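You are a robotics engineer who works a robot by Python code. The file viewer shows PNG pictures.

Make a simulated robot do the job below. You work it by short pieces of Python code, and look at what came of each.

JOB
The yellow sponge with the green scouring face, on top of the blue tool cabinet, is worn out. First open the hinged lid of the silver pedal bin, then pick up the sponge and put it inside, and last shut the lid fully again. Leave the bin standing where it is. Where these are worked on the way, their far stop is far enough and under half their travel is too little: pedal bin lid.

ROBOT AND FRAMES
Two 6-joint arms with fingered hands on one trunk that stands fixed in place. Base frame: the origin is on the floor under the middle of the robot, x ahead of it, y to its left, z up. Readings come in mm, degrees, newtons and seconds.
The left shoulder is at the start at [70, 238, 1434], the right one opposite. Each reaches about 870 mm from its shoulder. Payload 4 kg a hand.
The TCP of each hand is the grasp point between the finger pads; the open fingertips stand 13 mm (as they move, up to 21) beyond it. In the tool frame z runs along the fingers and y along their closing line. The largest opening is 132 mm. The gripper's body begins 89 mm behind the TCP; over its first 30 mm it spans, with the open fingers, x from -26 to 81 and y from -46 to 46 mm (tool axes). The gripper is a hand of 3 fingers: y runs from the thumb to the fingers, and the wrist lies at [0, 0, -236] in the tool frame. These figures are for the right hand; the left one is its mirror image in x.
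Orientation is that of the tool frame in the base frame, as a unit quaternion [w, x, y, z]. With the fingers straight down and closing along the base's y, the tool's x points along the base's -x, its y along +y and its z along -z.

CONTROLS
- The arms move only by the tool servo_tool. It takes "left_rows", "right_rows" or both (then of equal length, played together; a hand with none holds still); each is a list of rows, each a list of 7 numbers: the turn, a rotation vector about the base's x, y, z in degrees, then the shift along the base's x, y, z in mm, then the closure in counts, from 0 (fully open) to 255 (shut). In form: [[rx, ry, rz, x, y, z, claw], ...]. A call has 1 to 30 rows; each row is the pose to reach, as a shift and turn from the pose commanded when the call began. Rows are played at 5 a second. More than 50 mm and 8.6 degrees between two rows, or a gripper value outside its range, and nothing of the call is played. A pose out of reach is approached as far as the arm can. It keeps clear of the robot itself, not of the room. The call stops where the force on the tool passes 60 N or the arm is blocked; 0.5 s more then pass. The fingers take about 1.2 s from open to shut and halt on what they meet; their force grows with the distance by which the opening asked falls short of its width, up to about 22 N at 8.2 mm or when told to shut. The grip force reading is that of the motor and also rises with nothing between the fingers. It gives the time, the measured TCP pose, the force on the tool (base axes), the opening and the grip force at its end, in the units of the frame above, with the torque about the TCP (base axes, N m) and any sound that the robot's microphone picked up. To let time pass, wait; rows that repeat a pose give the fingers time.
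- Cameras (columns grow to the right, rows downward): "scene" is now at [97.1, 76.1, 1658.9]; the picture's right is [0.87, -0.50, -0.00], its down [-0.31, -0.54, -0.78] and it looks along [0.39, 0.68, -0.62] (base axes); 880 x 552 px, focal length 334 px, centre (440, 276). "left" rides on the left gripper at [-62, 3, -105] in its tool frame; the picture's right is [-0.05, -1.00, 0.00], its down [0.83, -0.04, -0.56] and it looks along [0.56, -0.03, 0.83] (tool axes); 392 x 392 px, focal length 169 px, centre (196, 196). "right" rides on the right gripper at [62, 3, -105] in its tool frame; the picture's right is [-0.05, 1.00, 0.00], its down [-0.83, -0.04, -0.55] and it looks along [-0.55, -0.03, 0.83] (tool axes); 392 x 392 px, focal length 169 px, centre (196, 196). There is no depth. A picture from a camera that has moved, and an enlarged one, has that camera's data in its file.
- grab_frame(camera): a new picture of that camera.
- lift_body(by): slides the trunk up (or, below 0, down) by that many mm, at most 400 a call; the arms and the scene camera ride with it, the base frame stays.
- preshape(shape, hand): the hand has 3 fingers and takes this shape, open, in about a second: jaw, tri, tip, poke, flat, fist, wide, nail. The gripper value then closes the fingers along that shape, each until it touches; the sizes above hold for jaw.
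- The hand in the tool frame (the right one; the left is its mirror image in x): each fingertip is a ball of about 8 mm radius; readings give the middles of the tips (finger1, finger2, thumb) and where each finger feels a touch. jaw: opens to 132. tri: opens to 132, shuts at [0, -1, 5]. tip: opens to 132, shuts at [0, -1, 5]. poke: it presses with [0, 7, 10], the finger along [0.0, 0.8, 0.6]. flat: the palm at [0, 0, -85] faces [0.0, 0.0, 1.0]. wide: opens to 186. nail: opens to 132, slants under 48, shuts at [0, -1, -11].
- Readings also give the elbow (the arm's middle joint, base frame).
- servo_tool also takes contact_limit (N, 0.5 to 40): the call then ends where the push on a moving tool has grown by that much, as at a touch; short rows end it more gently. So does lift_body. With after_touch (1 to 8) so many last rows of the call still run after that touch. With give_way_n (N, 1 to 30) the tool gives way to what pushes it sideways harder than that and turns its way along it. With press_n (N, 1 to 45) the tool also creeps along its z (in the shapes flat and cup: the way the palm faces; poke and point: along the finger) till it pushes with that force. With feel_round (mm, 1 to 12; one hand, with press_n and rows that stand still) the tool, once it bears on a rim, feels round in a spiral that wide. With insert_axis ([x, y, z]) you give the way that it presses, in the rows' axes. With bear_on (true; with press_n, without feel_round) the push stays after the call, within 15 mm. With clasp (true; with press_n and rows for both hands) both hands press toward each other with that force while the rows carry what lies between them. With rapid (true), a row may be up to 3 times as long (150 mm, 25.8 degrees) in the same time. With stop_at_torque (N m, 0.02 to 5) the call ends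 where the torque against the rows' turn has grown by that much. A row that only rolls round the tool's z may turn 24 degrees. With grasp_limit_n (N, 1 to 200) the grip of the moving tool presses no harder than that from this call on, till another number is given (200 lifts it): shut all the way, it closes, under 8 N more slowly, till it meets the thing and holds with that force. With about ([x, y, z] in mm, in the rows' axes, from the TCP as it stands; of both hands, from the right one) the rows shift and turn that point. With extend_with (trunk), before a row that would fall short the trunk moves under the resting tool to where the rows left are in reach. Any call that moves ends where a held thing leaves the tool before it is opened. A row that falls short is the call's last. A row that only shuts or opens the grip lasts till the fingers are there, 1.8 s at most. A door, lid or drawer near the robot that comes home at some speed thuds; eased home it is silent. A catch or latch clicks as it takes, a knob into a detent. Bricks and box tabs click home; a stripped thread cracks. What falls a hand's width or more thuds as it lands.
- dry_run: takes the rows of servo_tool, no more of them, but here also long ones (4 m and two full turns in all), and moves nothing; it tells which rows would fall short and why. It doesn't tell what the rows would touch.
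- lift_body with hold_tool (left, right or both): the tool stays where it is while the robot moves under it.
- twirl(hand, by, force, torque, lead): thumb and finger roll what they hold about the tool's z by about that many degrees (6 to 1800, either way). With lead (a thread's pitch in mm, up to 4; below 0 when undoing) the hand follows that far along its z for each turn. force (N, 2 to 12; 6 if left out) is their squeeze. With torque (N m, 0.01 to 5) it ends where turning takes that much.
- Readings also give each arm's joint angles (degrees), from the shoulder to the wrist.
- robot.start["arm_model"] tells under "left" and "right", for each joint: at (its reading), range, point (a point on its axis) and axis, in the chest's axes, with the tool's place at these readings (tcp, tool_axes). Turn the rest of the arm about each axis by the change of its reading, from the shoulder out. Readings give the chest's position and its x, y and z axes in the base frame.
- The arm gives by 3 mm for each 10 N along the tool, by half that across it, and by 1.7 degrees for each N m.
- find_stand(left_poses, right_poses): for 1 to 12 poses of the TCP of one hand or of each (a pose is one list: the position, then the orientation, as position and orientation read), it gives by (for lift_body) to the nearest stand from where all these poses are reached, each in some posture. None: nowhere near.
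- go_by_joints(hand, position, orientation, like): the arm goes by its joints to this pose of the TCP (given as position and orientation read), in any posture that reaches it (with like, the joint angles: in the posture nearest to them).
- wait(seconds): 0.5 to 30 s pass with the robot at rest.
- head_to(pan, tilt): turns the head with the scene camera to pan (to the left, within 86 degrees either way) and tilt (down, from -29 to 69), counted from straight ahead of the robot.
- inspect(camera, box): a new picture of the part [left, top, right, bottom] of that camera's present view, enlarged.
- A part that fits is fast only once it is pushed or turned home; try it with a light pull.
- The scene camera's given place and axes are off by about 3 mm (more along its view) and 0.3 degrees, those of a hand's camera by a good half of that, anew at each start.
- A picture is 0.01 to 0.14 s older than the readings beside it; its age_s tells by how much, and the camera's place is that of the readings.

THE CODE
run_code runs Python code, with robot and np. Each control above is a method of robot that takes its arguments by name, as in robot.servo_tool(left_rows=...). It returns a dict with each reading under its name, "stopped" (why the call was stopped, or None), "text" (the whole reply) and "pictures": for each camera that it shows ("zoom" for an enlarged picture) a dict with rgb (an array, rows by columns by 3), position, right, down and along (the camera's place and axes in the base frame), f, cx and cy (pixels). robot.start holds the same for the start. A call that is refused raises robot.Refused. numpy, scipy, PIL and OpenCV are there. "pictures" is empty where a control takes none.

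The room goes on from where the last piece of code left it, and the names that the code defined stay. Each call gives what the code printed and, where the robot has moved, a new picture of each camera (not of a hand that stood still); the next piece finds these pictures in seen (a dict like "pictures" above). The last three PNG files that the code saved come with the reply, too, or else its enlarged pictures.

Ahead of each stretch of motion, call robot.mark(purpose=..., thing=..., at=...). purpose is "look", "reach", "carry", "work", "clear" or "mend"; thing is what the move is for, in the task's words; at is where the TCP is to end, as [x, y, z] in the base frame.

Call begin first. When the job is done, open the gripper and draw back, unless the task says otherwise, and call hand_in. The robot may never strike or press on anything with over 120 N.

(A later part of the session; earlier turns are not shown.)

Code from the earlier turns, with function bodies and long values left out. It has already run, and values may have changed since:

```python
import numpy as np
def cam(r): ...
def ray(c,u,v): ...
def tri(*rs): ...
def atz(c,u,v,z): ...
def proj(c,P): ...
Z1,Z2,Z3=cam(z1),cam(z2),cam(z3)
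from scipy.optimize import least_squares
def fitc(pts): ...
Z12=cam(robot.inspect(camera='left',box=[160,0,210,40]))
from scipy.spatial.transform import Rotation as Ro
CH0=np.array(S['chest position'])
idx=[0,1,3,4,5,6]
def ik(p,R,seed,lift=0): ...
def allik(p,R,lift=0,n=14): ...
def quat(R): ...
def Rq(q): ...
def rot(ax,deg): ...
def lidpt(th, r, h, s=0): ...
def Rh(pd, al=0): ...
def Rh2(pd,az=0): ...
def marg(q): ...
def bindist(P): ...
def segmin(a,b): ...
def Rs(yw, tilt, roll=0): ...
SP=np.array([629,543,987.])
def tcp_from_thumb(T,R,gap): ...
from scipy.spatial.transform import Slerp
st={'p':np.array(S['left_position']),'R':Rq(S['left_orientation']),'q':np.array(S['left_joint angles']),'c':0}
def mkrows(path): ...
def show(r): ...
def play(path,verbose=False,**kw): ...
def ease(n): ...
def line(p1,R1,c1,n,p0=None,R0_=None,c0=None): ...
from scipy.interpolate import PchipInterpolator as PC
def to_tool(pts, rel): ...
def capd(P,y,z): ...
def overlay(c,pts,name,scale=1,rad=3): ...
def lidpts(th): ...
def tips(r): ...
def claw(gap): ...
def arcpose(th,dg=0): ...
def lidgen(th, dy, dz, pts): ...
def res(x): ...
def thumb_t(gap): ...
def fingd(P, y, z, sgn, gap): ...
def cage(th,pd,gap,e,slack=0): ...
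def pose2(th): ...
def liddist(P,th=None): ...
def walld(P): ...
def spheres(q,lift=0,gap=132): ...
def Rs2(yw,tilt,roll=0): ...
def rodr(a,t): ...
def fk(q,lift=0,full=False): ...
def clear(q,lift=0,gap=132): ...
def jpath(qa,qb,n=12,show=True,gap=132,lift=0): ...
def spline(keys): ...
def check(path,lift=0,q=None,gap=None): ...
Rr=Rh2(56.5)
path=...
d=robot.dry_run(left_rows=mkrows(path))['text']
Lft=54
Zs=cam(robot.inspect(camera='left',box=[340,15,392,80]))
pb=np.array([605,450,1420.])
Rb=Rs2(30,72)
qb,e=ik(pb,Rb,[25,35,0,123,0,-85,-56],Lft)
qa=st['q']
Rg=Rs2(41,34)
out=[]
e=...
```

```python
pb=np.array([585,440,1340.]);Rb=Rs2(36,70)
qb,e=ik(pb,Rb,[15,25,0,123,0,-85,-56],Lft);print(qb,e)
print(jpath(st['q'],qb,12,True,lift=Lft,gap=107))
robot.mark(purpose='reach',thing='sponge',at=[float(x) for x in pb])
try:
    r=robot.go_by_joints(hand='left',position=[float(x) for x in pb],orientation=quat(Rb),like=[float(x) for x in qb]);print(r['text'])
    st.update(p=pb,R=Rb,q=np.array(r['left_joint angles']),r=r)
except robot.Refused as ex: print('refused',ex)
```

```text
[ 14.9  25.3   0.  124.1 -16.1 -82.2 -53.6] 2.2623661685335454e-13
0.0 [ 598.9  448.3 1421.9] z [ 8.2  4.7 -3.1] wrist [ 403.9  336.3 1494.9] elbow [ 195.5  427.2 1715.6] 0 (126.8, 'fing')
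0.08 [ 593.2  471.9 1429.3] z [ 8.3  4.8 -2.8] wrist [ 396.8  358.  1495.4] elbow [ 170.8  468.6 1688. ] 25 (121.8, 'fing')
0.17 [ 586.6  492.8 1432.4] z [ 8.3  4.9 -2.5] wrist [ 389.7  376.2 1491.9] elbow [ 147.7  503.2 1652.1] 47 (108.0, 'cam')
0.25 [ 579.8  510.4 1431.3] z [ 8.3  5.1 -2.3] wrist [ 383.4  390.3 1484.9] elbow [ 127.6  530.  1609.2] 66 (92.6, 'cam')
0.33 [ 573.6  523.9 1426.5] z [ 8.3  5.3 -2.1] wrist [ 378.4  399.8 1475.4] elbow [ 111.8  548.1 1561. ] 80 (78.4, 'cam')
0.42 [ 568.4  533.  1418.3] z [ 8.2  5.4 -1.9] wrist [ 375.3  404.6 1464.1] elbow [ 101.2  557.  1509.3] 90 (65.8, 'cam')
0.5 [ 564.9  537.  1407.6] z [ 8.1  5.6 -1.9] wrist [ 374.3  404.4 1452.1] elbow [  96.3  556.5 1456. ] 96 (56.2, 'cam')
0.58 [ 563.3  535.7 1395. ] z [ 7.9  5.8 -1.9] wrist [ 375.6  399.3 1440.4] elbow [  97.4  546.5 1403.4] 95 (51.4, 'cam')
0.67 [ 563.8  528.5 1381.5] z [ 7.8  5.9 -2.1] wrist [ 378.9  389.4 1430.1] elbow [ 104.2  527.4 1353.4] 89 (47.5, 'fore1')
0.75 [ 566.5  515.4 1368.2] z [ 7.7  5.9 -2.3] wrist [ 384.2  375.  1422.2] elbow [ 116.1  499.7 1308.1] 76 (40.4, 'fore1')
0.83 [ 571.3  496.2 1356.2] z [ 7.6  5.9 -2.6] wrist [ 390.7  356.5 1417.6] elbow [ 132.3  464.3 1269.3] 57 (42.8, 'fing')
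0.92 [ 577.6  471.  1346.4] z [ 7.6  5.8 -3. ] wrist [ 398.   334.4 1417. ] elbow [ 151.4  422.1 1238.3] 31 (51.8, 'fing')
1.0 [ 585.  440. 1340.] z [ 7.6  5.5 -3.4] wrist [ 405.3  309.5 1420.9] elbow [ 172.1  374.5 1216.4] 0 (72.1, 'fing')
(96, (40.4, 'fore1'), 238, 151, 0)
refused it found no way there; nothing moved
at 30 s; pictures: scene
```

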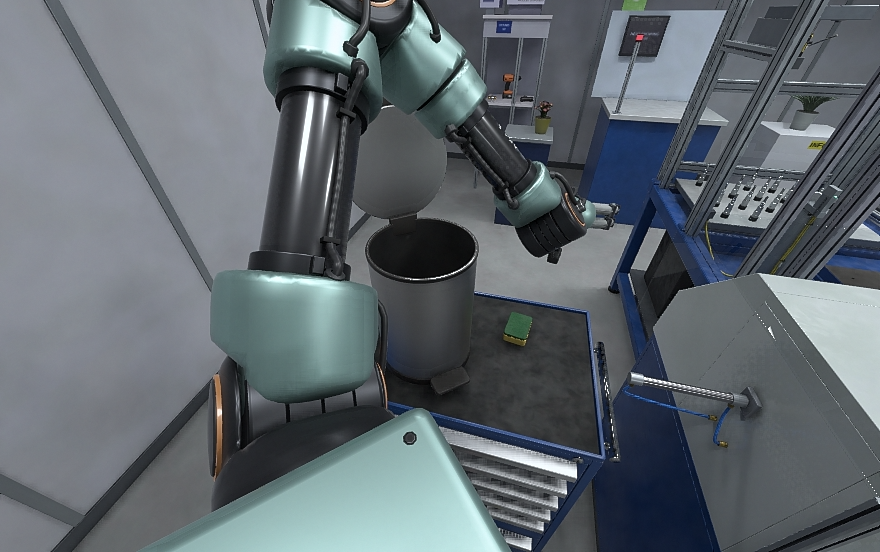

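```python
out=[]
for x in (540,570,600):
 for y in (360,390,420,450):
  for z in (1380,1420,1460,1500):
   for yw in (20,35):
    for tl in (65,75,85):
        p=np.array([x,y,z],float);R=Rs2(yw,tl)
        q,e=ik(p,R,[25,25,0,125,0,-85,-56],Lft)
        if e>1 or q[1]>30 or marg(q)<5: continue
        dev,mc,Ln,mr,sink=jpath(qa,q,16,False,107,Lft)
        out.append((mc[0],dev,Ln,mr,sink,x,y,z,yw,tl,q[idx].round(0).tolist(),mc[1]))
out.sort(key=lambda o:-o[0])
for o in out[:25]: print(o)
for o in out[:3]+[(0,0,0,0,0,585,440,1340,36,70)]:
    p=np.array(o[5:8],float);R=Rs2(o[8],o[9])
    print(robot.find_stand(left_poses=[[*map(float,p),*quat(R)]])['text'])
    print(robot.dry_run(left_rows=mkrows([(p,R,45)]))['text'])
```

```text
(63.7, 49, 149, 151, 8, 540, 390, 1380, 35, 85, [5.0, 9.0, 136.0, -36.0, -68.0, -61.0], 'fing')
(62.8, 60, 181, 210, 22, 570, 360, 1380, 20, 85, [4.0, 21.0, 135.0, -17.0, -63.0, -59.0], 'fore1')
(62.7, 46, 121, 151, 8, 540, 420, 1420, 35, 85, [10.0, 26.0, 137.0, -25.0, -79.0, -54.0], 'fore1')
(62.4, 44, 125, 151, 0, 540, 420, 1380, 35, 85, [4.0, 24.0, 136.0, -29.0, -72.0, -50.0], 'fore1')
(62.3, 46, 172, 180, 33, 540, 360, 1420, 35, 85, [12.0, -7.0, 138.0, -40.0, -68.0, -77.0], 'fore1')
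(61.6, 44, 142, 151, 19, 540, 390, 1420, 35, 85, [12.0, 10.0, 138.0, -33.0, -75.0, -66.0], 'fore1')
(61.2, 53, 137, 151, 0, 540, 420, 1460, 35, 85, [18.0, 27.0, 138.0, -21.0, -85.0, -58.0], 'fore1')
(61.2, 49, 176, 210, 34, 570, 360, 1420, 20, 85, [11.0, 23.0, 137.0, -13.0, -70.0, -61.0], 'fore1')
(61.0, 57, 180, 180, 20, 540, 360, 1380, 35, 85, [5.0, -6.0, 136.0, -42.0, -61.0, -70.0], 'fing')
(61.0, 45, 182, 210, 8, 570, 360, 1460, 20, 85, [19.0, 23.0, 138.0, -9.0, -78.0, -65.0], 'fore1')
(60.5, 46, 152, 151, 0, 540, 390, 1460, 35, 85, [20.0, 10.0, 139.0, -31.0, -81.0, -71.0], 'fore1')
(60.3, 63, 161, 151, 0, 540, 420, 1380, 35, 75, [11.0, 27.0, 136.0, -18.0, -87.0, -54.0], 'fore1')
(59.9, 59, 194, 180, 5, 540, 360, 1380, 35, 75, [13.0, -4.0, 137.0, -37.0, -78.0, -76.0], 'fore1')
(59.8, 61, 177, 151, 0, 540, 390, 1380, 35, 75, [13.0, 11.0, 137.0, -28.0, -84.0, -66.0], 'fore1')
(59.8, 65, 183, 151, 3, 540, 390, 1420, 35, 75, [20.0, 12.0, 138.0, -26.0, -91.0, -70.0], 'fore1')
(59.7, 62, 183, 151, 0, 540, 390, 1500, 35, 85, [28.0, 10.0, 139.0, -29.0, -88.0, -76.0], 'fore1')
(59.7, 57, 205, 210, 0, 570, 360, 1500, 20, 85, [27.0, 23.0, 138.0, -7.0, -85.0, -68.0], 'fore1')
(59.4, 72, 170, 151, 1, 540, 420, 1420, 35, 75, [19.0, 28.0, 137.0, -15.0, -93.0, -58.0], 'fore1')
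(59.3, 65, 171, 151, 0, 540, 420, 1500, 35, 85, [26.0, 26.0, 138.0, -18.0, -91.0, -64.0], 'elbow')
(59.1, 65, 206, 210, 13, 570, 360, 1380, 20, 75, [12.0, 23.0, 136.0, -8.0, -79.0, -63.0], 'fore1')
(58.6, 62, 210, 210, 20, 570, 360, 1420, 20, 75, [19.0, 24.0, 137.0, -5.0, -86.0, -65.0], 'fore1')
(58.0, 54, 194, 180, 10, 540, 360, 1420, 35, 75, [20.0, -5.0, 138.0, -37.0, -85.0, -81.0], 'fore1')
(57.8, 81, 208, 151, 0, 540, 390, 1460, 35, 75, [28.0, 11.0, 137.0, -25.0, -97.0, -75.0], 'fore1')
(57.8, 72, 230, 210, 0, 570, 360, 1460, 20, 75, [28.0, 23.0, 136.0, -3.0, -93.0, -68.0], 'fore1')
(57.6, 86, 196, 151, 0, 540, 420, 1460, 35, 75, [27.0, 27.0, 137.0, -13.0, -99.0, -62.0], 'elbow')
by: 0.0
left hand would fall short: row 1 (row 1: joint 2 at its end (1 is at the shoulder); short by 79.0 mm and 11.0 degrees; another posture of the arm reaches the last pose; with extend_with the robot looks for a place from which the rows are in reach)
left fingertips at the last pose, as now bent (base frame): [[579.0, 341.0, 1368.0], [581.0, 342.0, 1392.0], [507.0, 445.0, 1380.0]]
by: 0.0
left hand would fall short: row 1 (row 1: joint 2 at its end (1 is at the shoulder); short by 60.0 mm and 8.0 degrees; another posture of the arm reaches the last pose; with extend_with the robot looks for a place from which the rows are in reach)
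left fingertips at the last pose, as now bent (base frame): [[595.0, 303.0, 1368.0], [597.0, 303.0, 1392.0], [552.0, 422.0, 1380.0]]
by: 0.0
left hand would fall short: row 1 (row 1: joint 2 at its end (1 is at the shoulder); short by 33.0 mm and 6.0 degrees; another posture of the arm reaches the last pose; with extend_with the robot looks for a place from which the rows are in reach)
left fingertips at the last pose, as now bent (base frame): [[579.0, 371.0, 1408.0], [581.0, 372.0, 1432.0], [507.0, 475.0, 1420.0]]
by: 0.0
left hand would fall short: row 1 (row 1: joint 2 at its end (1 is at the shoulder); short by 52.0 mm and 4.0 degrees; another posture of the arm reaches the last pose; with extend_with the robot looks for a place from which the rows are in reach)
left fingertips at the last pose, as now bent (base frame): [[622.0, 390.0, 1327.0], [629.0, 394.0, 1350.0], [550.0, 494.0, 1339.0]]
at 30 s; pictures: scene
```

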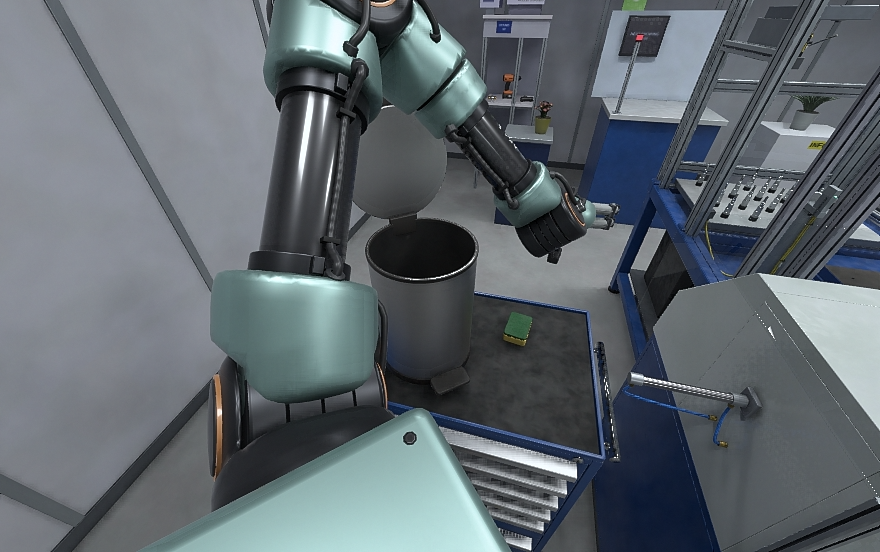

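```python
def trygo(p,R,seed,purpose='reach',thing='sponge'):
    p=np.array(p,float);q,e=ik(p,R,seed,Lft);print(p,q[idx],round(e,1),jpath(st['q'],q,16,False,107,Lft))
    robot.mark(purpose=purpose,thing=thing,at=[float(x) for x in p])
    try:
        r=robot.go_by_joints(hand='left',position=[float(x) for x in p],orientation=quat(R),like=[float(x) for x in q]);show(r)
        st.update(p=p,R=R,q=np.array(r['left_joint angles']),r=r);return True
    except robot.Refused as ex: print('refused',ex);return False
LS=[15,25,0,130,0,-85,-56]
for p,yw,tl in (([555,420,1380],33,78),([540,420,1380],35,85),([540,420,1460],35,85),([570,360,1420],20,85)):
    if trygo(p,Rs2(yw,tl),LS): break
```

```text
[ 555.  420. 1380.] [ 10.   27.4 134.  -18.5 -80.1 -52.8] 0.0 (61, (57.5, 'fore1'), 152, 151, 0)
refused it found no way there; nothing moved
[ 540.  420. 1380.] [  3.8  24.1 135.6 -29.2 -72.1 -49.7] 0.0 (44, (62.4, 'fore1'), 125, 151, 0)
refused it found no way there; nothing moved
[ 540.  420. 1460.] [ 18.   26.9 138.3 -21.1 -85.2 -58.5] 0.0 (53, (61.2, 'fore1'), 137, 151, 0)
refused it found no way there; nothing moved
[ 570.  360. 1420.] [ 11.   22.7 137.3 -13.  -70.4 -61.5] 0.0 (49, (61.2, 'fore1'), 176, 210, 34)
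refused it found no way there; nothing moved
at 30 s; pictures: scene
```

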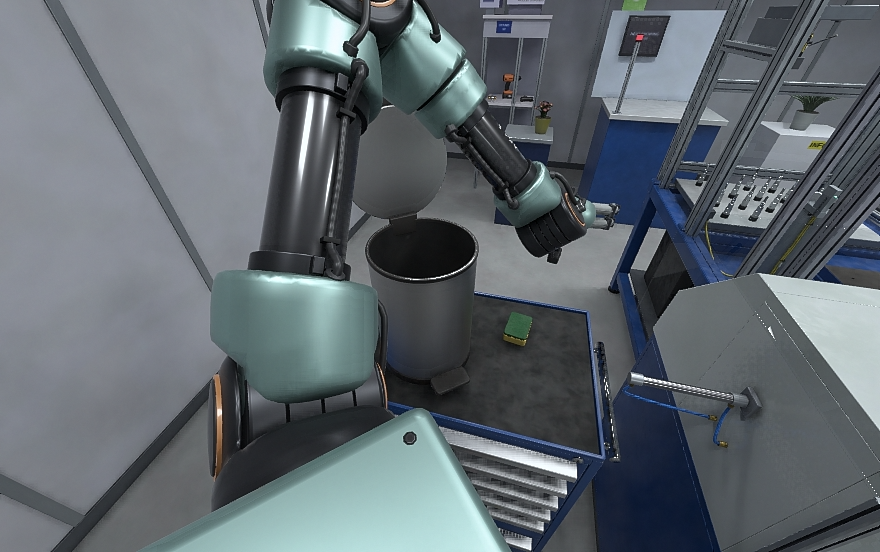

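```python
out=[]
for lift in (-100,-120,-140,-160,-200):
 for yw in (25,31,37,43,49):
  for tl in (25,30,35,40,45,50):
   for sh in (0,-15):
    p=SP+sh*np.array([np.cos(np.radians(36.4)),np.sin(np.radians(36.4)),0])
    q,e=ik(p,Rs2(yw,tl),[-55,144,0,85,90,-20,0],lift)
    if e<1 and q[1]>90: out.append((clear(q,lift,100),lift,yw,tl,sh,q[idx].round(1).tolist()))
out.sort(key=lambda o:-o[0][0])
for o in out[:25]: print(o)
```

```text
((28.8, 'fore1'), -160, 43, 50, -15, [-55.6, 147.0, 95.9, 40.3, -36.4, 50.8])
((26.3, 'fore1'), -140, 43, 40, -15, [-56.9, 147.0, 89.3, 61.4, -25.7, 30.6])
((24.9, 'fore1'), -100, 37, 25, -15, [-63.8, 146.8, 74.8, 126.4, -19.3, -38.1])
((24.7, 'fore1'), -140, 43, 35, -15, [-56.6, 146.8, 85.9, 80.5, -22.8, 11.6])
((24.5, 'fore1'), -160, 43, 45, -15, [-54.3, 146.5, 93.6, 50.6, -31.0, 40.1])
((24.1, 'fore1'), -100, 37, 50, -15, [-65.4, 146.7, 91.6, 23.7, -34.4, 63.7])
((24.0, 'fore1'), -100, 37, 30, -15, [-62.8, 146.3, 79.7, 98.4, -16.0, -10.7])
((23.7, 'fore1'), -140, 43, 30, -15, [-57.0, 146.9, 81.7, 102.9, -22.6, -10.4])
((23.4, 'fore1'), -160, 43, 45, 0, [-55.9, 147.0, 89.7, 53.6, -28.7, 37.3])
((22.8, 'fore1'), -100, 37, 35, -15, [-62.4, 146.0, 83.8, 67.5, -17.1, 19.6])
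((22.3, 'fore1'), -100, 37, 30, 0, [-64.9, 147.0, 75.1, 109.8, -15.7, -21.7])
((22.2, 'fore1'), -200, 43, 50, -15, [-48.7, 145.2, 98.5, 45.9, -36.9, 42.2])
((22.1, 'fore1'), -100, 37, 45, -15, [-63.8, 146.2, 89.7, 31.9, -27.6, 55.0])
((21.9, 'fore1'), -100, 37, 40, -15, [-62.8, 145.9, 87.1, 45.3, -21.5, 41.5])
((21.9, 'fore1'), -140, 43, 25, -15, [-58.0, 147.0, 77.0, 123.3, -25.3, -30.5])
((21.7, 'fore1'), -160, 43, 40, -15, [-53.5, 146.2, 90.7, 65.0, -26.7, 25.7])
((21.6, 'fore1'), -100, 37, 35, 0, [-64.4, 146.7, 79.4, 76.4, -15.3, 11.3])
((21.2, 'fore1'), -200, 43, 50, 0, [-50.4, 145.9, 94.7, 47.9, -34.5, 40.4])
((21.1, 'fore1'), -100, 37, 45, 0, [-65.3, 146.7, 85.8, 34.1, -24.9, 53.3])
((20.9, 'fore1'), -160, 43, 40, 0, [-55.4, 146.9, 86.6, 69.7, -24.8, 21.2])
((20.8, 'fore1'), -100, 37, 40, 0, [-64.5, 146.6, 83.0, 49.8, -19.0, 37.5])
((20.1, 'fore1'), -160, 43, 35, -15, [-53.4, 146.2, 87.1, 83.7, -24.3, 7.3])
((19.7, 'fore1'), -120, 37, 25, -15, [-60.5, 146.1, 76.3, 125.4, -21.3, -38.2])
((19.3, 'fore1'), -160, 43, 35, 0, [-55.4, 146.9, 82.8, 90.2, -23.1, 1.0])
((19.0, 'fore1'), -160, 43, 30, -15, [-53.9, 146.3, 82.8, 104.5, -24.6, -13.1])
at 30 s; pictures: none, as the robot has not moved
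```

```python
DATA=[([324.3,498.5,1567.0],[0.0,0.001,1.0,0.0],[15.5,138.2,0,82.9,-43.4,110.6,-95.0],0),
([357.9,501.7,1378.2],[0.017,0.033,0.891,0.452],[0.0,138.8,0,136.4,-96.0,91.1,-46.3],0),
([363.3,582.2,1511.3],[0.015,0.034,0.912,0.407],[16.7,131.4,0,113.5,-93.5,99.9,-81.6],0),
([371.7,680.1,1557.2],[0.01,0.037,0.956,0.292],[8.7,131.4,0,78.3,-83.6,96.1,-110.2],0),
([378.0,772.0,1557.9],[0.012,0.035,0.957,0.288],[-4.6,130.7,0,54.0,-80.6,88.9,-126.6],0),
([480.9,621.3,1584.0],[0.159,0.342,0.837,0.397],[14.8,131.6,0,93.1,-86.0,68.5,-129.0],0),
([481.3,620.3,1640.1],[0.161,0.343,0.837,0.395],[14.7,131.6,0,92.9,-85.9,68.5,-129.2],55),
([605.0,449.2,1419.8],[-0.151,0.782,0.211,0.567],[-22.6,143.7,0,124.4,25.8,-56.4,45.9],55)]
for p,o,q,l in DATA:
    pp,RR=fk(q,l);print(np.array(p)-pp,np.degrees(Ro.from_matrix(Rq(o)@RR.T).as_rotvec()))
Lft=55
E0=fk([0,90,0,90,0,0,0],Lft,True)[2];print(E0[3],np.linalg.norm(E0[5]-E0[3]))
```

```text
[ 5.8  1.5 -1.5] [-0.   0.1 -0.2]
[ 5.4 -0.3 -1.7] [-0.   0.1  0.1]
[ 5.5  2.4 -1.7] [-0.1  0.2  0.2]
[ 5.1  0.8 -2.1] [0.1 0.2 0.1]
[ 4.5  2.2 -3. ] [-0.1  0.1  0.1]
[ 5.7  3.8 -3.6] [0.1 0.2 0.2]
[ 6.   2.1 -2.4] [-0.2  0.1 -0. ]
[ 6.1  0.9 -3.1] [-0.1  0.2  0.1]
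[  98.5  557.9 1489.6] 316.8682129218359
at 30 s; pictures: none, as the robot has not moved
```

```python
CH0=CH0+np.array([5.5,1.5,-2.4])
qa=st['q'].copy()
pb=np.array([575,425,1350.]);Rb=Rs2(32,74)
qb,e=ik(pb,Rb,LS,Lft);print(qb,e)
Rg=Rs2(41,34)
def crossing(push,n=14,wid=15):
    o=[]
    for t in np.arange(1,n+1)/n:
        q=qa+(qb-qa)*t;p,R,P=fk(q,Lft,True);u=P[3]-P[5];u/=np.linalg.norm(u)
        o.append((p+u*push*np.exp(-((q[1]-90)/wid)**2),R,45))
    return o
desc=line(SP+[-10,-8,90],Rg,45,10,pb,Rb,45)
for push in (0,4,10):
    pa=crossing(push)+desc
    print(push,robot.dry_run(left_rows=mkrows(pa))['text'])
```

```text
[ 10.   27.8   0.  130.  -15.2 -79.  -52.2] 1.595798562367612e-13
0 left hand would fall short: row 14, 15, 16, 17, 18, 20, 21, 22, 23, 24 (row 14: joint 2 at its end (1 is at the shoulder); short by 15.0 mm and 1.0 degrees; another posture of the arm reaches the last pose; with extend_with the robot looks for a place from which the rows are in reach)
left fingertips at the last pose, as now bent (base frame): [[654.0, 484.0, 1066.0], [670.0, 496.0, 1080.0], [579.0, 585.0, 1074.0]]
4 every row is in reach
left fingertips at the last pose, as now bent (base frame): [[654.0, 484.0, 1066.0], [670.0, 496.0, 1080.0], [579.0, 585.0, 1074.0]]
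10 left hand would fall short: row 6, 7 (row 6: the arm can't take that pose from this posture; short by 11.0 mm and 1.0 degrees; another posture of the arm reaches the last pose; with extend_with the robot looks for a place from which the rows are in reach)
left fingertips at the last pose, as now bent (base frame): [[654.0, 484.0, 1066.0], [670.0, 496.0, 1080.0], [579.0, 585.0, 1074.0]]
at 30 s; pictures: scene
```

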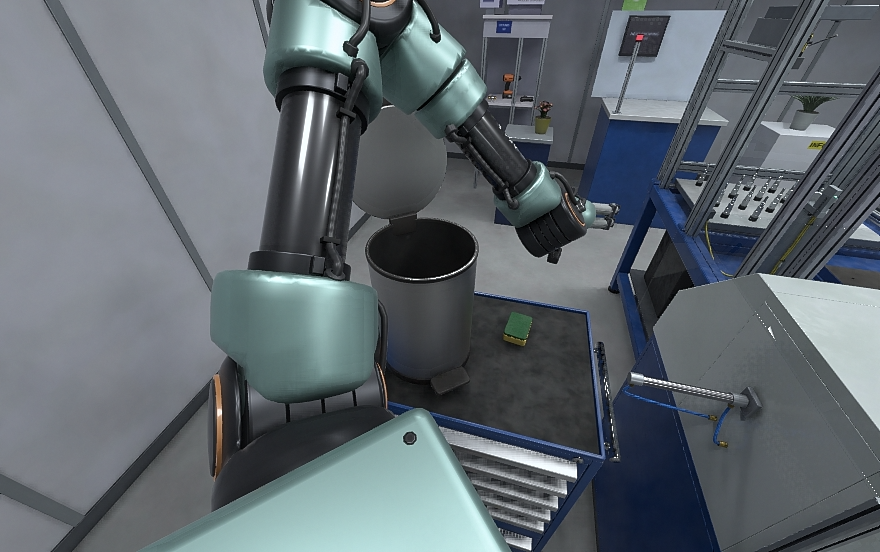

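```python
pb=np.array([565,425,1365.]);Rb=Rs2(33,76)
qb,e=ik(pb,Rb,LS,Lft);print(qb,e,jpath(qa,qb,24,False,107,Lft))
def crossing(qa,qb,push,n=16,wid=16,c0=45,c1=45):
    o=[]
    for t in ease(n)*.5+.5*np.arange(1,n+1)/n:
        q=qa+(qb-qa)*t;p,R,P=fk(q,Lft,True);u=P[3]-P[5];u/=np.linalg.norm(u)
        o.append((p+u*push*np.exp(-((q[1]-90)/wid)**2),R,c0+(c1-c0)*t))
    return o
path=crossing(qa,qb,5.5)
desc=line(SP+[-10,-8,90],Rg,45,10,pb,Rb,45)
d=robot.dry_run(left_rows=mkrows(path+desc))['text'];print(d)
for p,R,c in path: print(p)
if 'joint 2 at its end' not in d:
    robot.mark(purpose='reach',thing='sponge',at=[float(x) for x in pb])
    r=play(path,verbose=True)
```

```text
[  9.8  28.1   0.  132.4 -17.1 -80.2 -52. ] 3.67879763452818e-12 (66, (49.9, 'fore1'), 165, 155, 0)
left hand would fall short: row 7 (row 7: the arm can't take that pose from this posture; short by 4.0 mm and 0.0 degrees; another posture of the arm reaches the last pose; with extend_with the robot looks for a place from which the rows are in reach)
left fingertips at the last pose, as now bent (base frame): [[654.0, 484.0, 1066.0], [670.0, 496.0, 1080.0], [579.0, 585.0, 1074.0]]
[ 600.1  460.5 1421.2]
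[ 595.2  471.1 1421. ]
[ 590.   481.2 1419.6]
[ 584.5  490.  1417. ]
[ 578.6  497.3 1413.3]
[ 572.3  503.  1408.7]
[ 566.3  506.2 1402.9]
[ 563.   505.4 1396.1]
[ 562.4  500.5 1389.3]
[ 562.6  493.1 1383.3]
[ 562.6  484.1 1378. ]
[ 562.6  473.6 1373.6]
[ 563.   461.9 1370.1]
[ 563.6  449.6 1367.5]
[ 564.3  437.1 1365.9]
[ 565.  425. 1365.]
clock: 31.7
left_position: [571.3, 501.9, 1404.5]
left_orientation: [-0.163, 0.759, 0.192, 0.601]
left_force: [0.4, 0.0, -0.1]
left_torque: [0.03, 0.02, 0.02]
left_finger_gap: 106.7
left_grip_force: 0.1
left_shape: jaw
left_fingertips: [[-12.3, 62.6, 5.2], [12.1, 62.1, 5.1], [-0.1, -64.2, 4.8]]
left_joint angles: [-5.8, 89.3, 0.0, 127.8, 8.0, -66.9, -1.9]
left_elbow: [101.7, 560.9, 1485.9]
left hand out of reach, approached as far as the arm can: row 7 (row 7: the arm can't take that pose from this posture; short by 4.0 mm and 0.0 degrees)
right_position: [657.4, -238.0, 1213.5]
right_orientation: [0.0, 0.0, 1.0, 0.0]
right_force: [-0.5, -0.9, -0.2]
right_torque: [0.02, 0.01, -0.01]
right_finger_gap: 131.5
right_grip_force: 0.0
right_shape: jaw
right_fingertips: [[12.8, 73.4, 4.7], [-12.8, 74.9, 4.8], [-0.4, -74.8, 3.8]]
right_joint angles: [57.4, 0.0, 0.0, 58.0, 0.0, -115.4, -90.0]
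right_elbow: [355.0, -237.0, 1342.5]
left joints allow a turn about the tool's z of: [180.0, -180.0]
trunk travel left (down, up): [-935.0, 5.0]
chest position: [5.2, 0.8, 1492.4]
chest axes: [[1.0, -0.0001, -0.003], [0.0001, 1.0, -0.0006], [0.003, 0.0006, 1.0]]
head pan, tilt: [60.0, 38.3]
  err [ 6.3 76.9 39.5] [ 1.3 -0.4 -3.9]
at 32 s; pictures: scene, left
```

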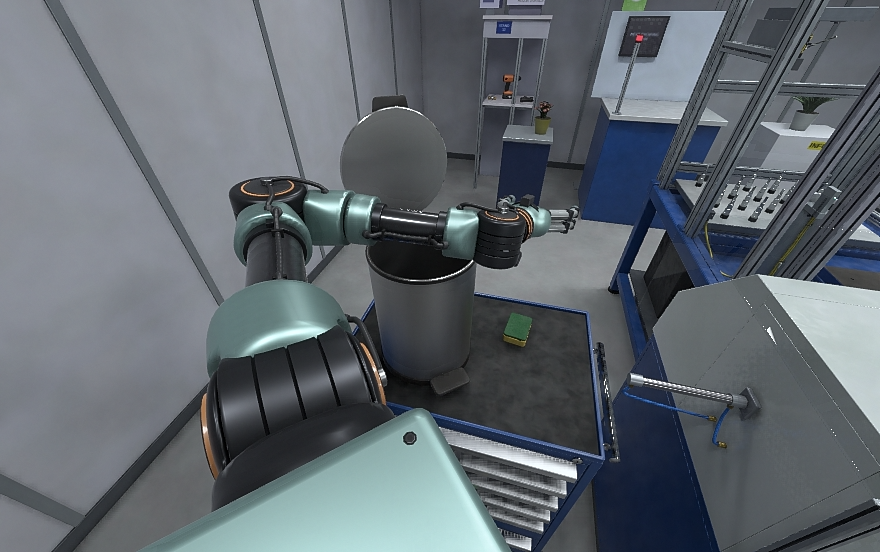

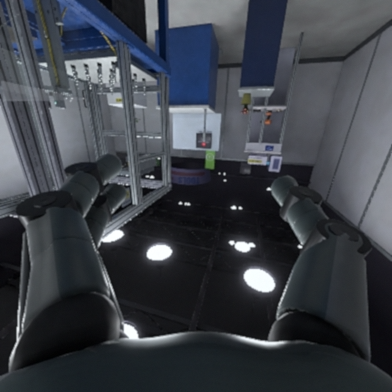

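```python
print(r['stopped'],[k for k in r if 'reach' in k])
print(robot.dry_run(left_rows=[[0,0,0,0,0,0,45]])['text'])
print('measured',tips(r))
p7,R7,_=path[6];print('row7',[p7+R7@np.array(t) for t in r['left_fingertips']])
```

```text
None ['left hand out of reach, approached as far as the arm can']
every row is in reach
left fingertips at the last pose, as now bent (base frame): [[601.0, 452.0, 1391.0], [606.0, 453.0, 1414.0], [541.0, 562.0, 1405.0]]
measured [array([ 603.7,  448.5, 1390.3]), array([ 608.3,  451.3, 1414.1]), array([ 544.1,  560.2, 1404.4])]
row7 [array([ 599. ,  453. , 1388.7]), array([ 603.5,  455.6, 1412.5]), array([ 538.9,  564.4, 1402.9])]
at 32 s; pictures: scene
```

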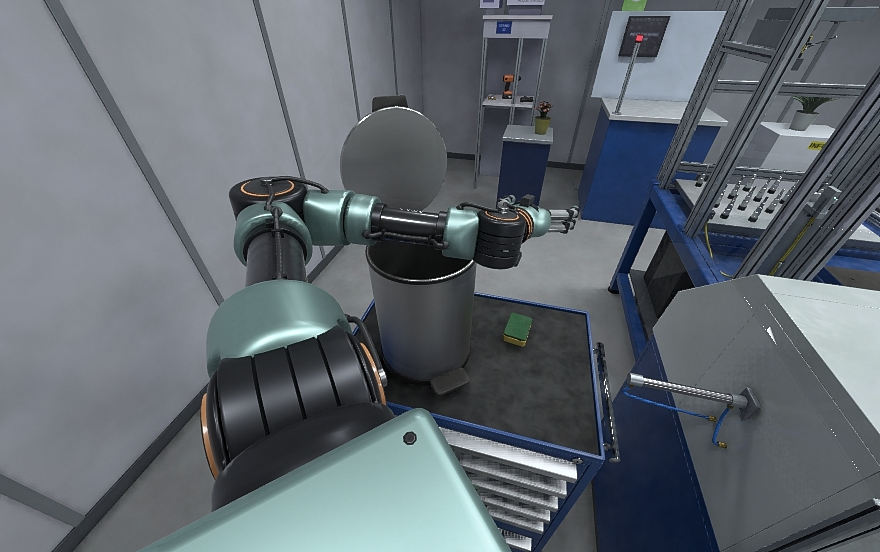

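```python
import re
def resync(r):
    t=robot.dry_run(left_rows=[[0,0,0,0,0,0,float(st['c'])]])['text']
    T=np.array(eval(re.search(r'(\[\[.*\]\])',t.split('left fingertips')[1]).group(1)))
    st['p']=np.array(r['left_position'])+(T-np.array(tips(r))).mean(0);st['R']=Rq(r['left_orientation']);st['q']=np.array(r['left_joint angles'])
    print('commanded',st['p'])
resync(r);Lft=60
print(tri(ray(Z3,404,160),ray(Zs,186,280)),tri(ray(Z3,553,200),ray(Zs,304,82)))
qa=st['q'].copy();qb,e=ik(pb,Rb,LS,Lft)
Rg=Rs2(41,34)
ppg=SP-85*Rg[:,2]
p1=[]
for t in (.08,.2,.34,.49,.64,.78,.9,1):
    q=qa+(qb-qa)*t;p,R=fk(q,Lft);p1.append((p+np.array([-1.5,1.5,0])*(t<.3),R,45))
sl=Slerp([0,1],Ro.from_matrix([Rb,Rg]))
ts=[.035,.1,.19,.3,.42,.54,.66,.77,.86,.93,.98,1]
p2=[]
for t in ts:
    p=pb+(ppg-pb)*np.array([t,t**1.3,t])+np.array([0,-14,0])*np.sin(np.pi*min(t/.5,1))
    p2.append((p,sl(t).as_matrix(),45))
path=p1+p2
check(path,Lft,q=qa+(qb-qa)*.08)
d=robot.dry_run(left_rows=mkrows(path))['text'];print(d)
```

```text
commanded [ 568.6  504.2 1404.9]
(array([ 640.8,  591.9, 1007. ]), [2.0, 2.0]) (array([ 678.9,  541.9, 1006.6]), [1.2, 1.2])
0 [ 568.1  502.6 1403.4] c 45 J [ -7.5  90.  128.2   6.3 -67.4   0.3] m 15.8 e 0.9 step 2.3 0.7 (71.9, 'cam')
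1 [ 566.4  498.5 1396.6] c 45 J [ -5.1  81.5 128.8   3.3 -68.9  -7. ] m 15.2 e 0.0 step 8.1 0.7 (70.4, 'cam')
2 [ 566.6  489.8 1389.1] c 45 J [ -0.8  68.4 129.3  -0.7 -71.1 -18.8] m 14.7 e 0.0 step 11.4 0.7 (60.7, 'fore1')
3 [ 565.7  479.5 1381.8] c 45 J [  1.5  59.2 129.9  -4.5 -73.  -26.2] m 14.1 e 0.0 step 12.7 0.7 (50.7, 'fore1')
4 [ 565.3  466.5 1375.5] c 45 J [  3.7  50.  130.6  -8.4 -74.9 -33.7] m 13.4 e 0.0 step 14.5 0.8 (57.0, 'fore1')
5 [ 565.2  452.  1370.6] c 45 J [  5.8  41.3 131.2 -11.9 -76.6 -40.6] m 12.8 e 0.0 step 15.3 1.0 (67.7, 'fing')
6 [ 565.1  437.9 1367.2] c 45 J [  7.5  34.  131.7 -15.  -78.1 -46.6] m 12.3 e 0.0 step 14.5 1.1 (73.3, 'fing')
7 [ 565.  425. 1365.] c 45 J [  9.   27.8 132.2 -17.5 -79.3 -51.6] m 11.8 e 0.0 step 13.1 1.1 (80.2, 'fing')
8 [ 566.   423.1 1354.2] c 45 J [  8.9  26.2 131.5 -17.9 -79.5 -52.3] m 12.5 e 0.0 step 11.0 1.5 (76.5, 'fing')
9 [ 567.8  421.1 1334.2] c 45 J [  8.5  24.1 130.  -18.2 -79.9 -52.8] m 14.0 e 0.0 step 20.2 2.8 (71.0, 'fing')
10 [ 570.3  422.  1306.6] c 45 J [  8.   23.  127.5 -17.4 -80.3 -52.4] m 16.5 e 0.0 step 27.8 3.8 (66.4, 'fing')
11 [ 573.4  429.8 1272.7] c 45 J [  7.5  24.1 123.8 -14.6 -80.5 -50.3] m 20.2 e 0.0 step 34.9 4.7 (62.4, 'fing')
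12 [ 576.8  446.4 1235.8] c 45 J [  7.1  27.3 118.8  -9.7 -80.  -47.2] m 25.2 e 0.0 step 40.6 5.1 (53.0, 'fing')
13 [ 580.2  464.  1198.9] c 45 J [  7.3  29.7 112.9  -4.9 -78.7 -45.5] m 31.1 e 0.0 step 41.0 5.1 (44.0, 'fing')
14 [ 583.6  475.6 1162. ] c 45 J [  8.4  29.8 106.6  -1.5 -77.4 -45.7] m 37.4 e 0.0 step 38.8 5.1 (39.9, 'fing')
15 [ 586.7  486.8 1128.2] c 45 J [ 10.   29.6 100.    1.4 -76.  -46.7] m 39.0 e 0.0 step 35.8 4.7 (36.6, 'fing')
16 [ 589.2  496.4 1100.5] c 45 J [ 11.8  29.3  93.8   3.6 -74.7 -48. ] m 40.3 e 0.0 step 29.4 3.8 (34.3, 'fing')
17 [ 591.2  504.  1079. ] c 45 J [ 13.6  28.9  88.5   5.3 -73.6 -49.3] m 41.4 e 0.0 step 22.9 3.0 (32.9, 'fing')
18 [ 592.6  509.6 1063.6] c 45 J [ 15.1  28.6  84.4   6.4 -72.6 -50.4] m 42.4 e 0.0 step 16.4 2.1 (32.0, 'fing')
19 [ 593.1  511.8 1057.5] c 45 J [ 15.7  28.5  82.7   6.8 -72.2 -50.9] m 42.8 e 0.0 step 6.6 0.9 (31.8, 'fing')
every row is in reach
left fingertips at the last pose, as now bent (base frame): [[629.0, 461.0, 1047.0], [644.0, 473.0, 1060.0], [553.0, 562.0, 1054.0]]
at 32 s; pictures: scene
```

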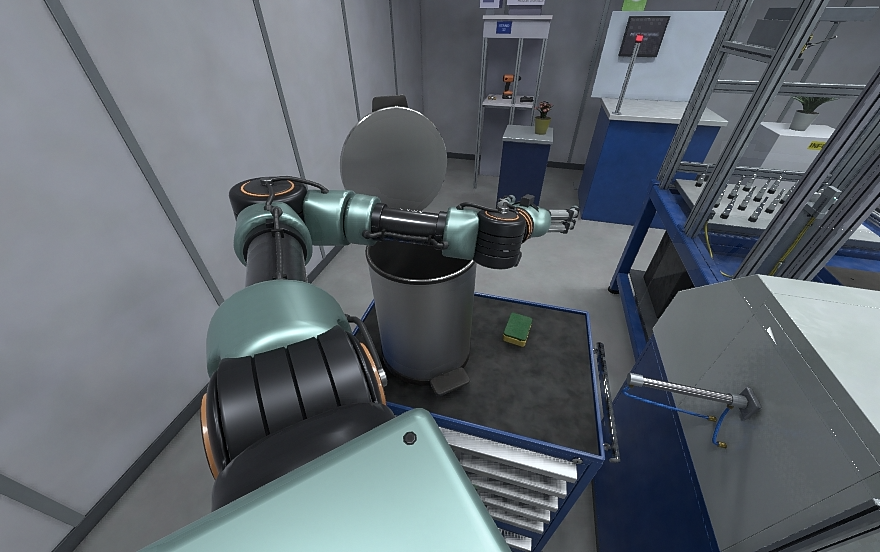

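```python
_play=play
def play(path,**kw):
    r=_play(path,**kw)
    k=[k for k in r if 'out of reach' in k]
    if k: print(k,r[k[0]])
    if k or r['stopped']: resync(r)
    return r
robot.mark(purpose='reach',thing='sponge',at=[float(x) for x in ppg])
r=play(path)
```

```text
stop: None | t 36.8 | p [592.7, 512.0, 1057.8] q [-0.103, 0.896, 0.333, 0.275] F [-0.3, 0.5, -0.7] T [0.03, 0.0, 0.02] gap 106.7 grip 0.0
  tips [[-12.3, 62.6, 5.2], [12.1, 62.1, 5.1], [-0.1, -64.2, 4.8]] J [15.7, 28.9, 0.0, 83.4, 7.0, -72.7, -50.9] chest [4.5, 1.3, 1489.0]
  err [-0.4  0.2  0.3] [ 0.2 -0.1 -0.2]
at 37 s; pictures: scene, left
```

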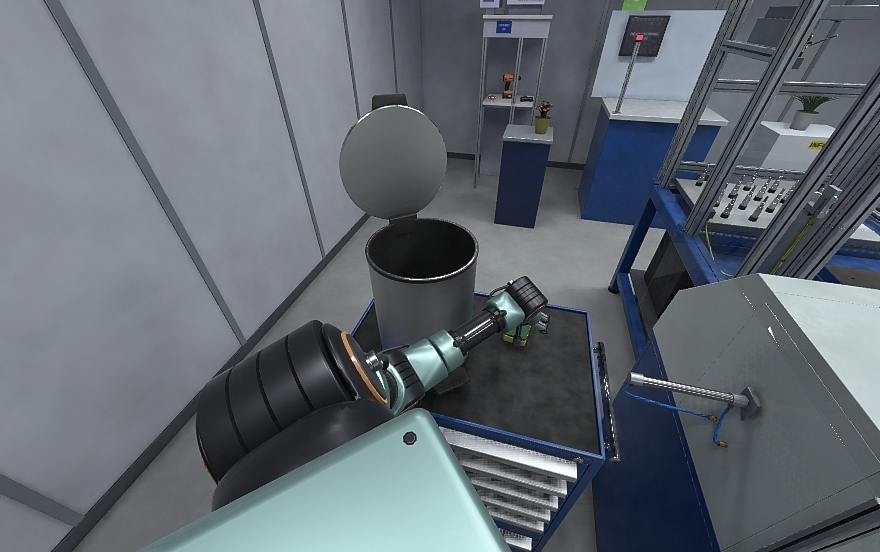

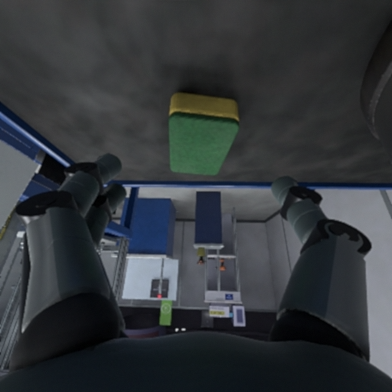

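```python
Zp=cam(robot.inspect(camera='left',box=[152,80,256,184]))
la=np.array([np.cos(np.radians(36.4)),np.sin(np.radians(36.4)),0]);sa=np.array([-la[1],la[0],0])
def box(c,l,w,z0,z1): return [np.array([c[0],c[1],z])+i*l/2*la+j*w/2*sa for z in (z0,z1) for i in (-1,1) for j in (-1,1)]
overlay(Zp,box([629,543],95.5,63,971,1000),'a.png',2)
overlay(Z3,box([629,543],95.5,63,971,1000),'b.png',1)
```

```text
at 37 s; pictures: a.png, b.png
```

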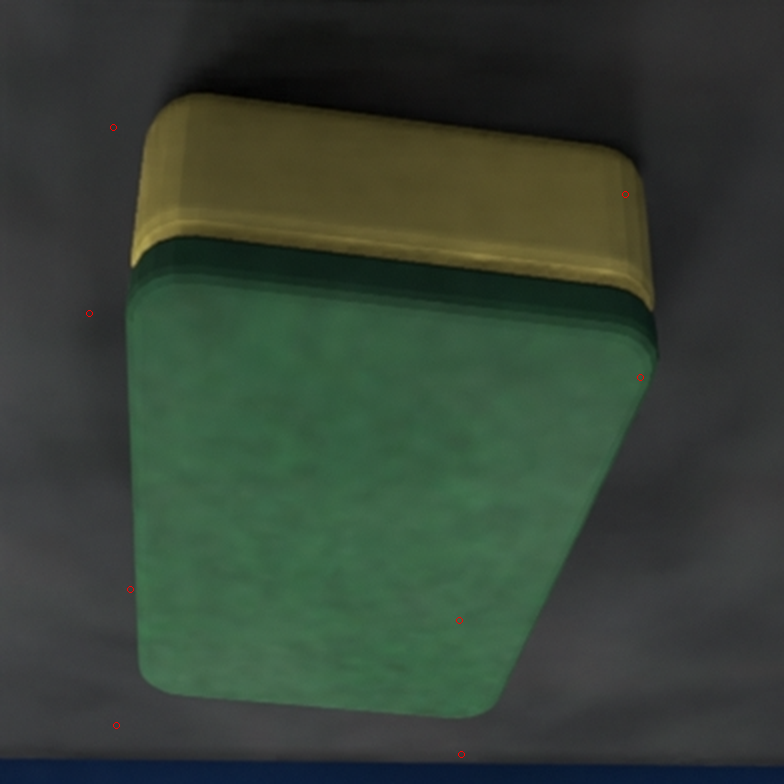

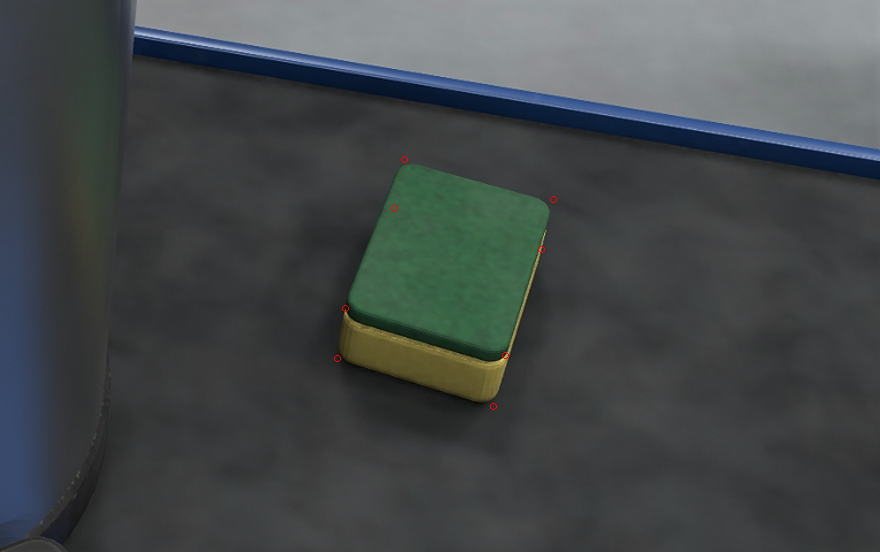

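```python
def resb(x,use_scene):
    cx,cy,l,w,z0,z1,yw=x;la=np.array([np.cos(np.radians(yw)),np.sin(np.radians(yw)),0]);sa=np.array([-la[1],la[0],0])
    Pn=lambda i,j,z:np.array([cx,cy,z])+i*l/2*la+j*w/2*sa
    ob=[(Zp,Pn(-1,-1,z1),(61,134)),(Zp,Pn(-1,1,z1),(332,169)),(Zp,Pn(1,-1,z1),(70,346)),(Zp,Pn(1,1,z1),(246,361)),(Zp,Pn(-1,-1,z0),(74,43)),(Zp,Pn(-1,1,z0),(318,75)),
        (Zs,Pn(1,1,z1),(186,280)),(Zs,Pn(1,-1,z1),(304,82)),(Z12,Pn(-1,1,z0),(204,31))]
    if use_scene: ob+=[(Z3,Pn(-1,1,z1),(344,310)),(Z3,Pn(-1,-1,z1),(505,355)),(Z3,Pn(1,-1,z1),(553,200)),(Z3,Pn(1,1,z1),(404,160))]
    return np.concatenate([(proj(c,P)-uv)/c['f']*np.linalg.norm(P-c['position'])/(1+np.linalg.norm(P-c['position'])/300) for c,P,uv in ob])
for us in (0,1):
    f=least_squares(resb,[629,543,95,63,971,1000,36.4],args=(us,));print(f.x,np.abs(f.fun).max())
```

```text
[624.  542.2  90.6  62.1 966.  996.2  36.3] 1.507717130684066
[624.1 542.1  91.1  62.1 966.2 996.9  36.3] 1.4422887070030104
at 37 s; pictures: none, as the robot has not moved
```

```python
Lft=56
Rg=Rs2(38.5,29)
pg=np.array([624,542,984.3])-5*Rg[:,2]
path=line(pg,Rg,80,7)+[(pg,Rg,255)]
check(path,Lft)
d=robot.dry_run(left_rows=mkrows(path))['text'];print(d)
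if 'every row is in reach' in d:
    robot.mark(purpose='reach',thing='sponge',at=[float(x) for x in pg])
    r=play(path,grasp_limit_n=8);print(r.get('left_touch'),tips(r))
```

```text
0 [ 595.6  514.3 1051.5] c 48 J [ 16.5  28.5  81.3   7.3 -71.8 -51.7] m 43.2 e 0.0 step 6.9 0.5 (33.2, 'fing')
1 [ 599.7  518.3 1041.8] c 53 J [ 17.7  28.2  78.    7.7 -70.2 -53. ] m 44.8 e 0.0 step 11.2 0.8 (35.6, 'fing')
2 [ 604.9  523.4 1029.6] c 59 J [ 19.5  27.7  73.6   8.3 -68.  -54.8] m 47.0 e 0.0 step 14.2 1.0 (38.8, 'fore3')
3 [ 610.4  528.9 1016.5] c 66 J [ 21.6  27.2  68.4   8.8 -65.5 -56.9] m 49.5 e 0.0 step 15.2 1.1 (36.3, 'fore3')
4 [ 615.5  534.  1004.3] c 72 J [ 23.9  26.7  63.2   9.3 -63.1 -59. ] m 49.7 e 0.0 step 14.2 1.0 (34.5, 'fore3')
5 [619.6 538.  994.6] c 77 J [ 25.9  26.3  58.6   9.6 -61.  -60.7] m 49.3 e 0.0 step 11.2 0.8 (33.5, 'fore3')
6 [622.1 540.5 988.7] c 80 J [ 27.3  26.1  55.6   9.8 -59.6 -61.9] m 49.1 e 0.0 step 6.9 0.5 (33.0, 'fore3')
7 [622.1 540.5 988.7] c 255 J [ 27.3  26.1  55.6   9.8 -59.6 -61.9] m 49.1 e 0.0 step 0.0 0.0 (33.0, 'fore3')
every row is in reach
left fingertips at the last pose, as now bent (base frame): [[655.0, 488.0, 978.0], [672.0, 500.0, 990.0], [584.0, 592.0, 985.0]]
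stop: None | t 40.4 | p [622.3, 541.0, 988.5] q [-0.083, 0.914, 0.318, 0.239] F [-1.2, 0.1, 0.4] T [-0.02, 0.01, 0.01] gap 53.4 grip 0.1
  tips [[-12.2, 32.8, 6.4], [11.9, 31.8, 4.9], [0.0, -39.4, 3.9]] J [27.2, 26.2, 0.0, 55.9, 9.8, -59.5, -61.8] chest [4.8, 1.3, 1489.0]
  err [ 0.2  0.5 -0.2] [ 0.2 -0.2 -0.1]
None [array([636.8, 510.6, 977. ]), array([652.1, 524. , 990.1]), array([599.3, 573.1, 985.1])]
at 40 s; pictures: scene, left
```

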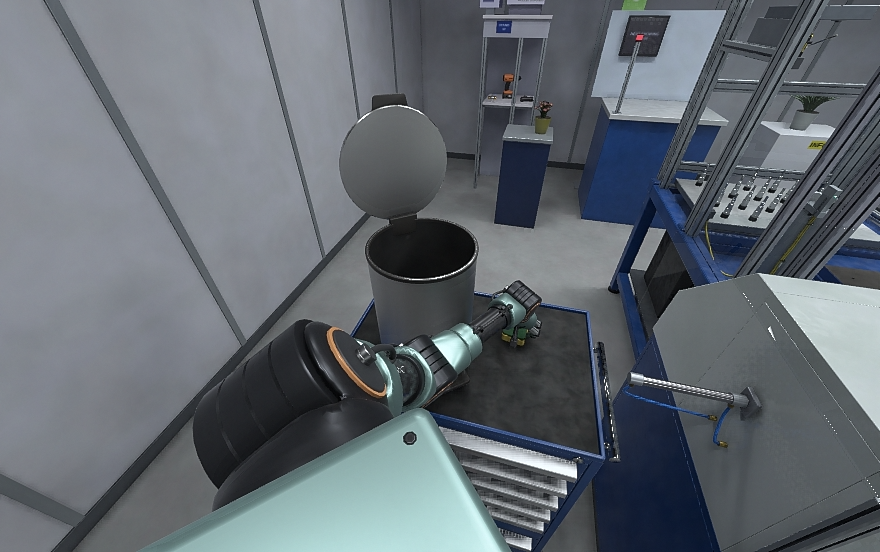

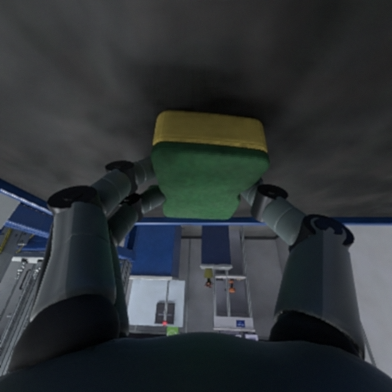

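```python
r=robot.wait(seconds=0.5);show(r);print(r.get('left_touch'));st['r']=r
Zp=cam(robot.inspect(camera='left',box=[110,85,310,285]))
Zq=cam(robot.inspect(camera='scene',box=[485,295,565,360]))
```

```text
stop: None | t 40.9 | p [622.3, 540.7, 988.7] q [-0.083, 0.914, 0.318, 0.239] F [-0.9, 0.0, 1.8] T [0.0, -0.01, -0.01] gap 46.6 grip 0.1
  tips [[-12.0, 30.3, 6.4], [11.7, 28.0, 6.3], [0.0, -36.9, 4.8]] J [27.2, 26.2, 0.0, 56.0, 9.8, -59.5, -61.8] chest [4.7, 1.1, 1489.0]
None
at 41 s; pictures: scene, left, 095_zoom.png, 096_zoom.png
```

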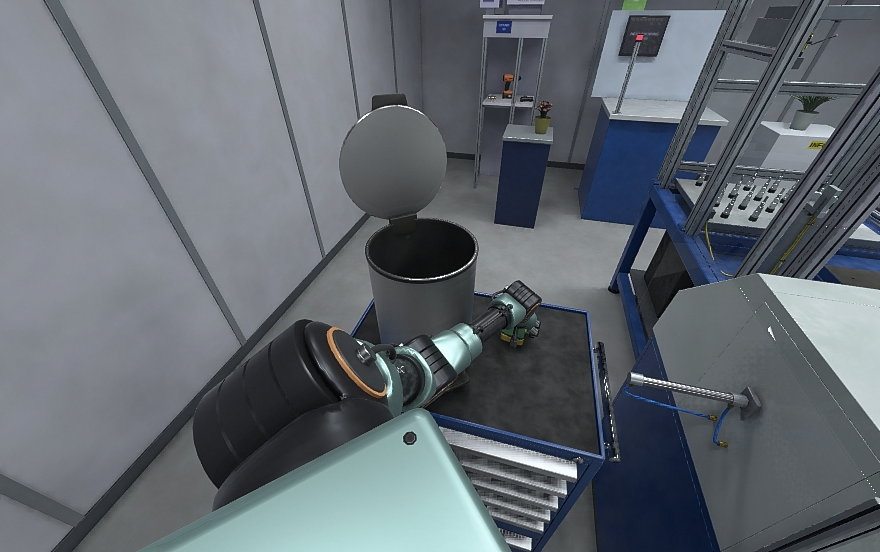

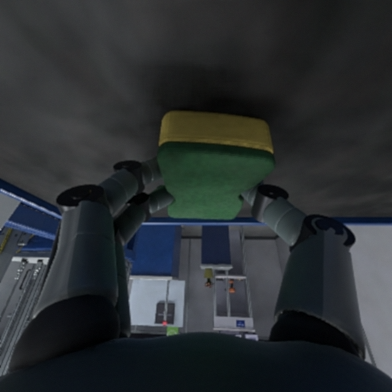

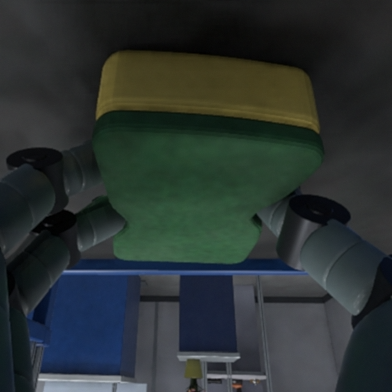

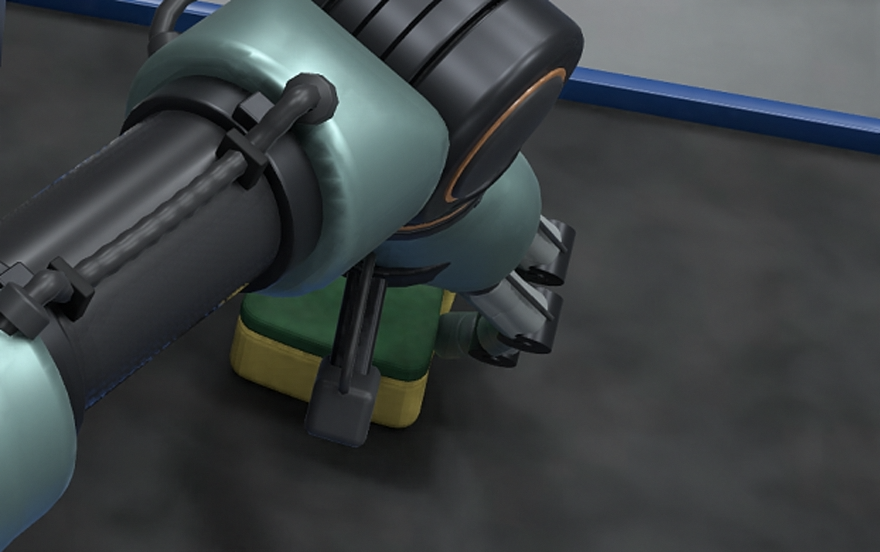

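```python
st['c']=180
path=spline([(1,pg+[0,0,6],Rg,180),(2,pg+[-2,-2,19],Rg,180),(4,pg+[-12,-14,62],Rs2(38.5,32),180),(6,pg+[-22,-28,104],Rs2(38,37),180),(7,pg+[-24,-31,113],Rs2(38,38),180)])
check(path,Lft)
d=robot.dry_run(left_rows=mkrows(path))['text'];print(d)
if 'every row is in reach' in d:
    robot.mark(purpose='carry',thing='sponge',at=[372,626,1120])
    r=play(path);print(r.get('left_touch'))
```

```text
0 [622.1 540.5 994.7] c 180 J [ 27.   26.4  57.   10.1 -60.8 -61.7] m 49.4 e 0.0 step 6.0 0.0 (31.9, 'fore1')
1 [ 620.1  538.5 1007.7] c 180 J [ 26.   27.1  60.8  10.6 -63.6 -61.1] m 50.1 e 0.0 step 13.3 0.0 (30.3, 'fore1')
2 [ 615.7  533.4 1027.8] c 180 J [ 23.5  28.1  67.6  10.8 -67.1 -59.3] m 47.9 e 0.0 step 21.2 1.0 (30.6, 'fore1')
3 [ 610.1  526.5 1050.7] c 180 J [ 20.5  29.2  75.3  10.4 -70.2 -56.8] m 44.8 e 0.0 step 24.5 2.0 (33.1, 'fore1')
4 [ 604.5  518.9 1074. ] c 180 J [ 17.6  30.2  82.6   9.6 -72.5 -54.4] m 42.5 e 0.0 step 25.1 2.6 (37.2, 'fore1')
5 [ 600.1  512.5 1092.7] c 180 J [ 15.4  31.   88.1   8.6 -74.  -52.5] m 41.0 e 0.0 step 20.3 2.4 (37.7, 'fing')
6 [ 598.1  509.5 1101.7] c 180 J [ 14.6  31.4  90.5   8.2 -74.8 -51.7] m 40.2 e 0.0 step 9.7 1.0 (36.9, 'fing')
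every row is in reach
left fingertips at the last pose, as now bent (base frame): [[611.0, 485.0, 1090.0], [625.0, 498.0, 1104.0], [576.0, 542.0, 1099.0]]
stop: None | t 43.0 | p [598.3, 509.3, 1101.7] q [-0.107, 0.894, 0.309, 0.306] F [-0.4, 0.0, 0.1] T [0.0, -0.01, 0.0] gap 39.8 grip 4.3
  tips [[-11.9, 24.2, 5.5], [12.0, 20.8, 6.1], [-0.4, -36.2, 3.7]] J [15.1, 31.3, 0.0, 90.3, 7.9, -75.2, -51.8] chest [4.6, 1.2, 1489.0]
  err [ 0.2 -0.2  0. ] [-0.   0.2  0.2]
None
at 43 s; pictures: scene, left
```

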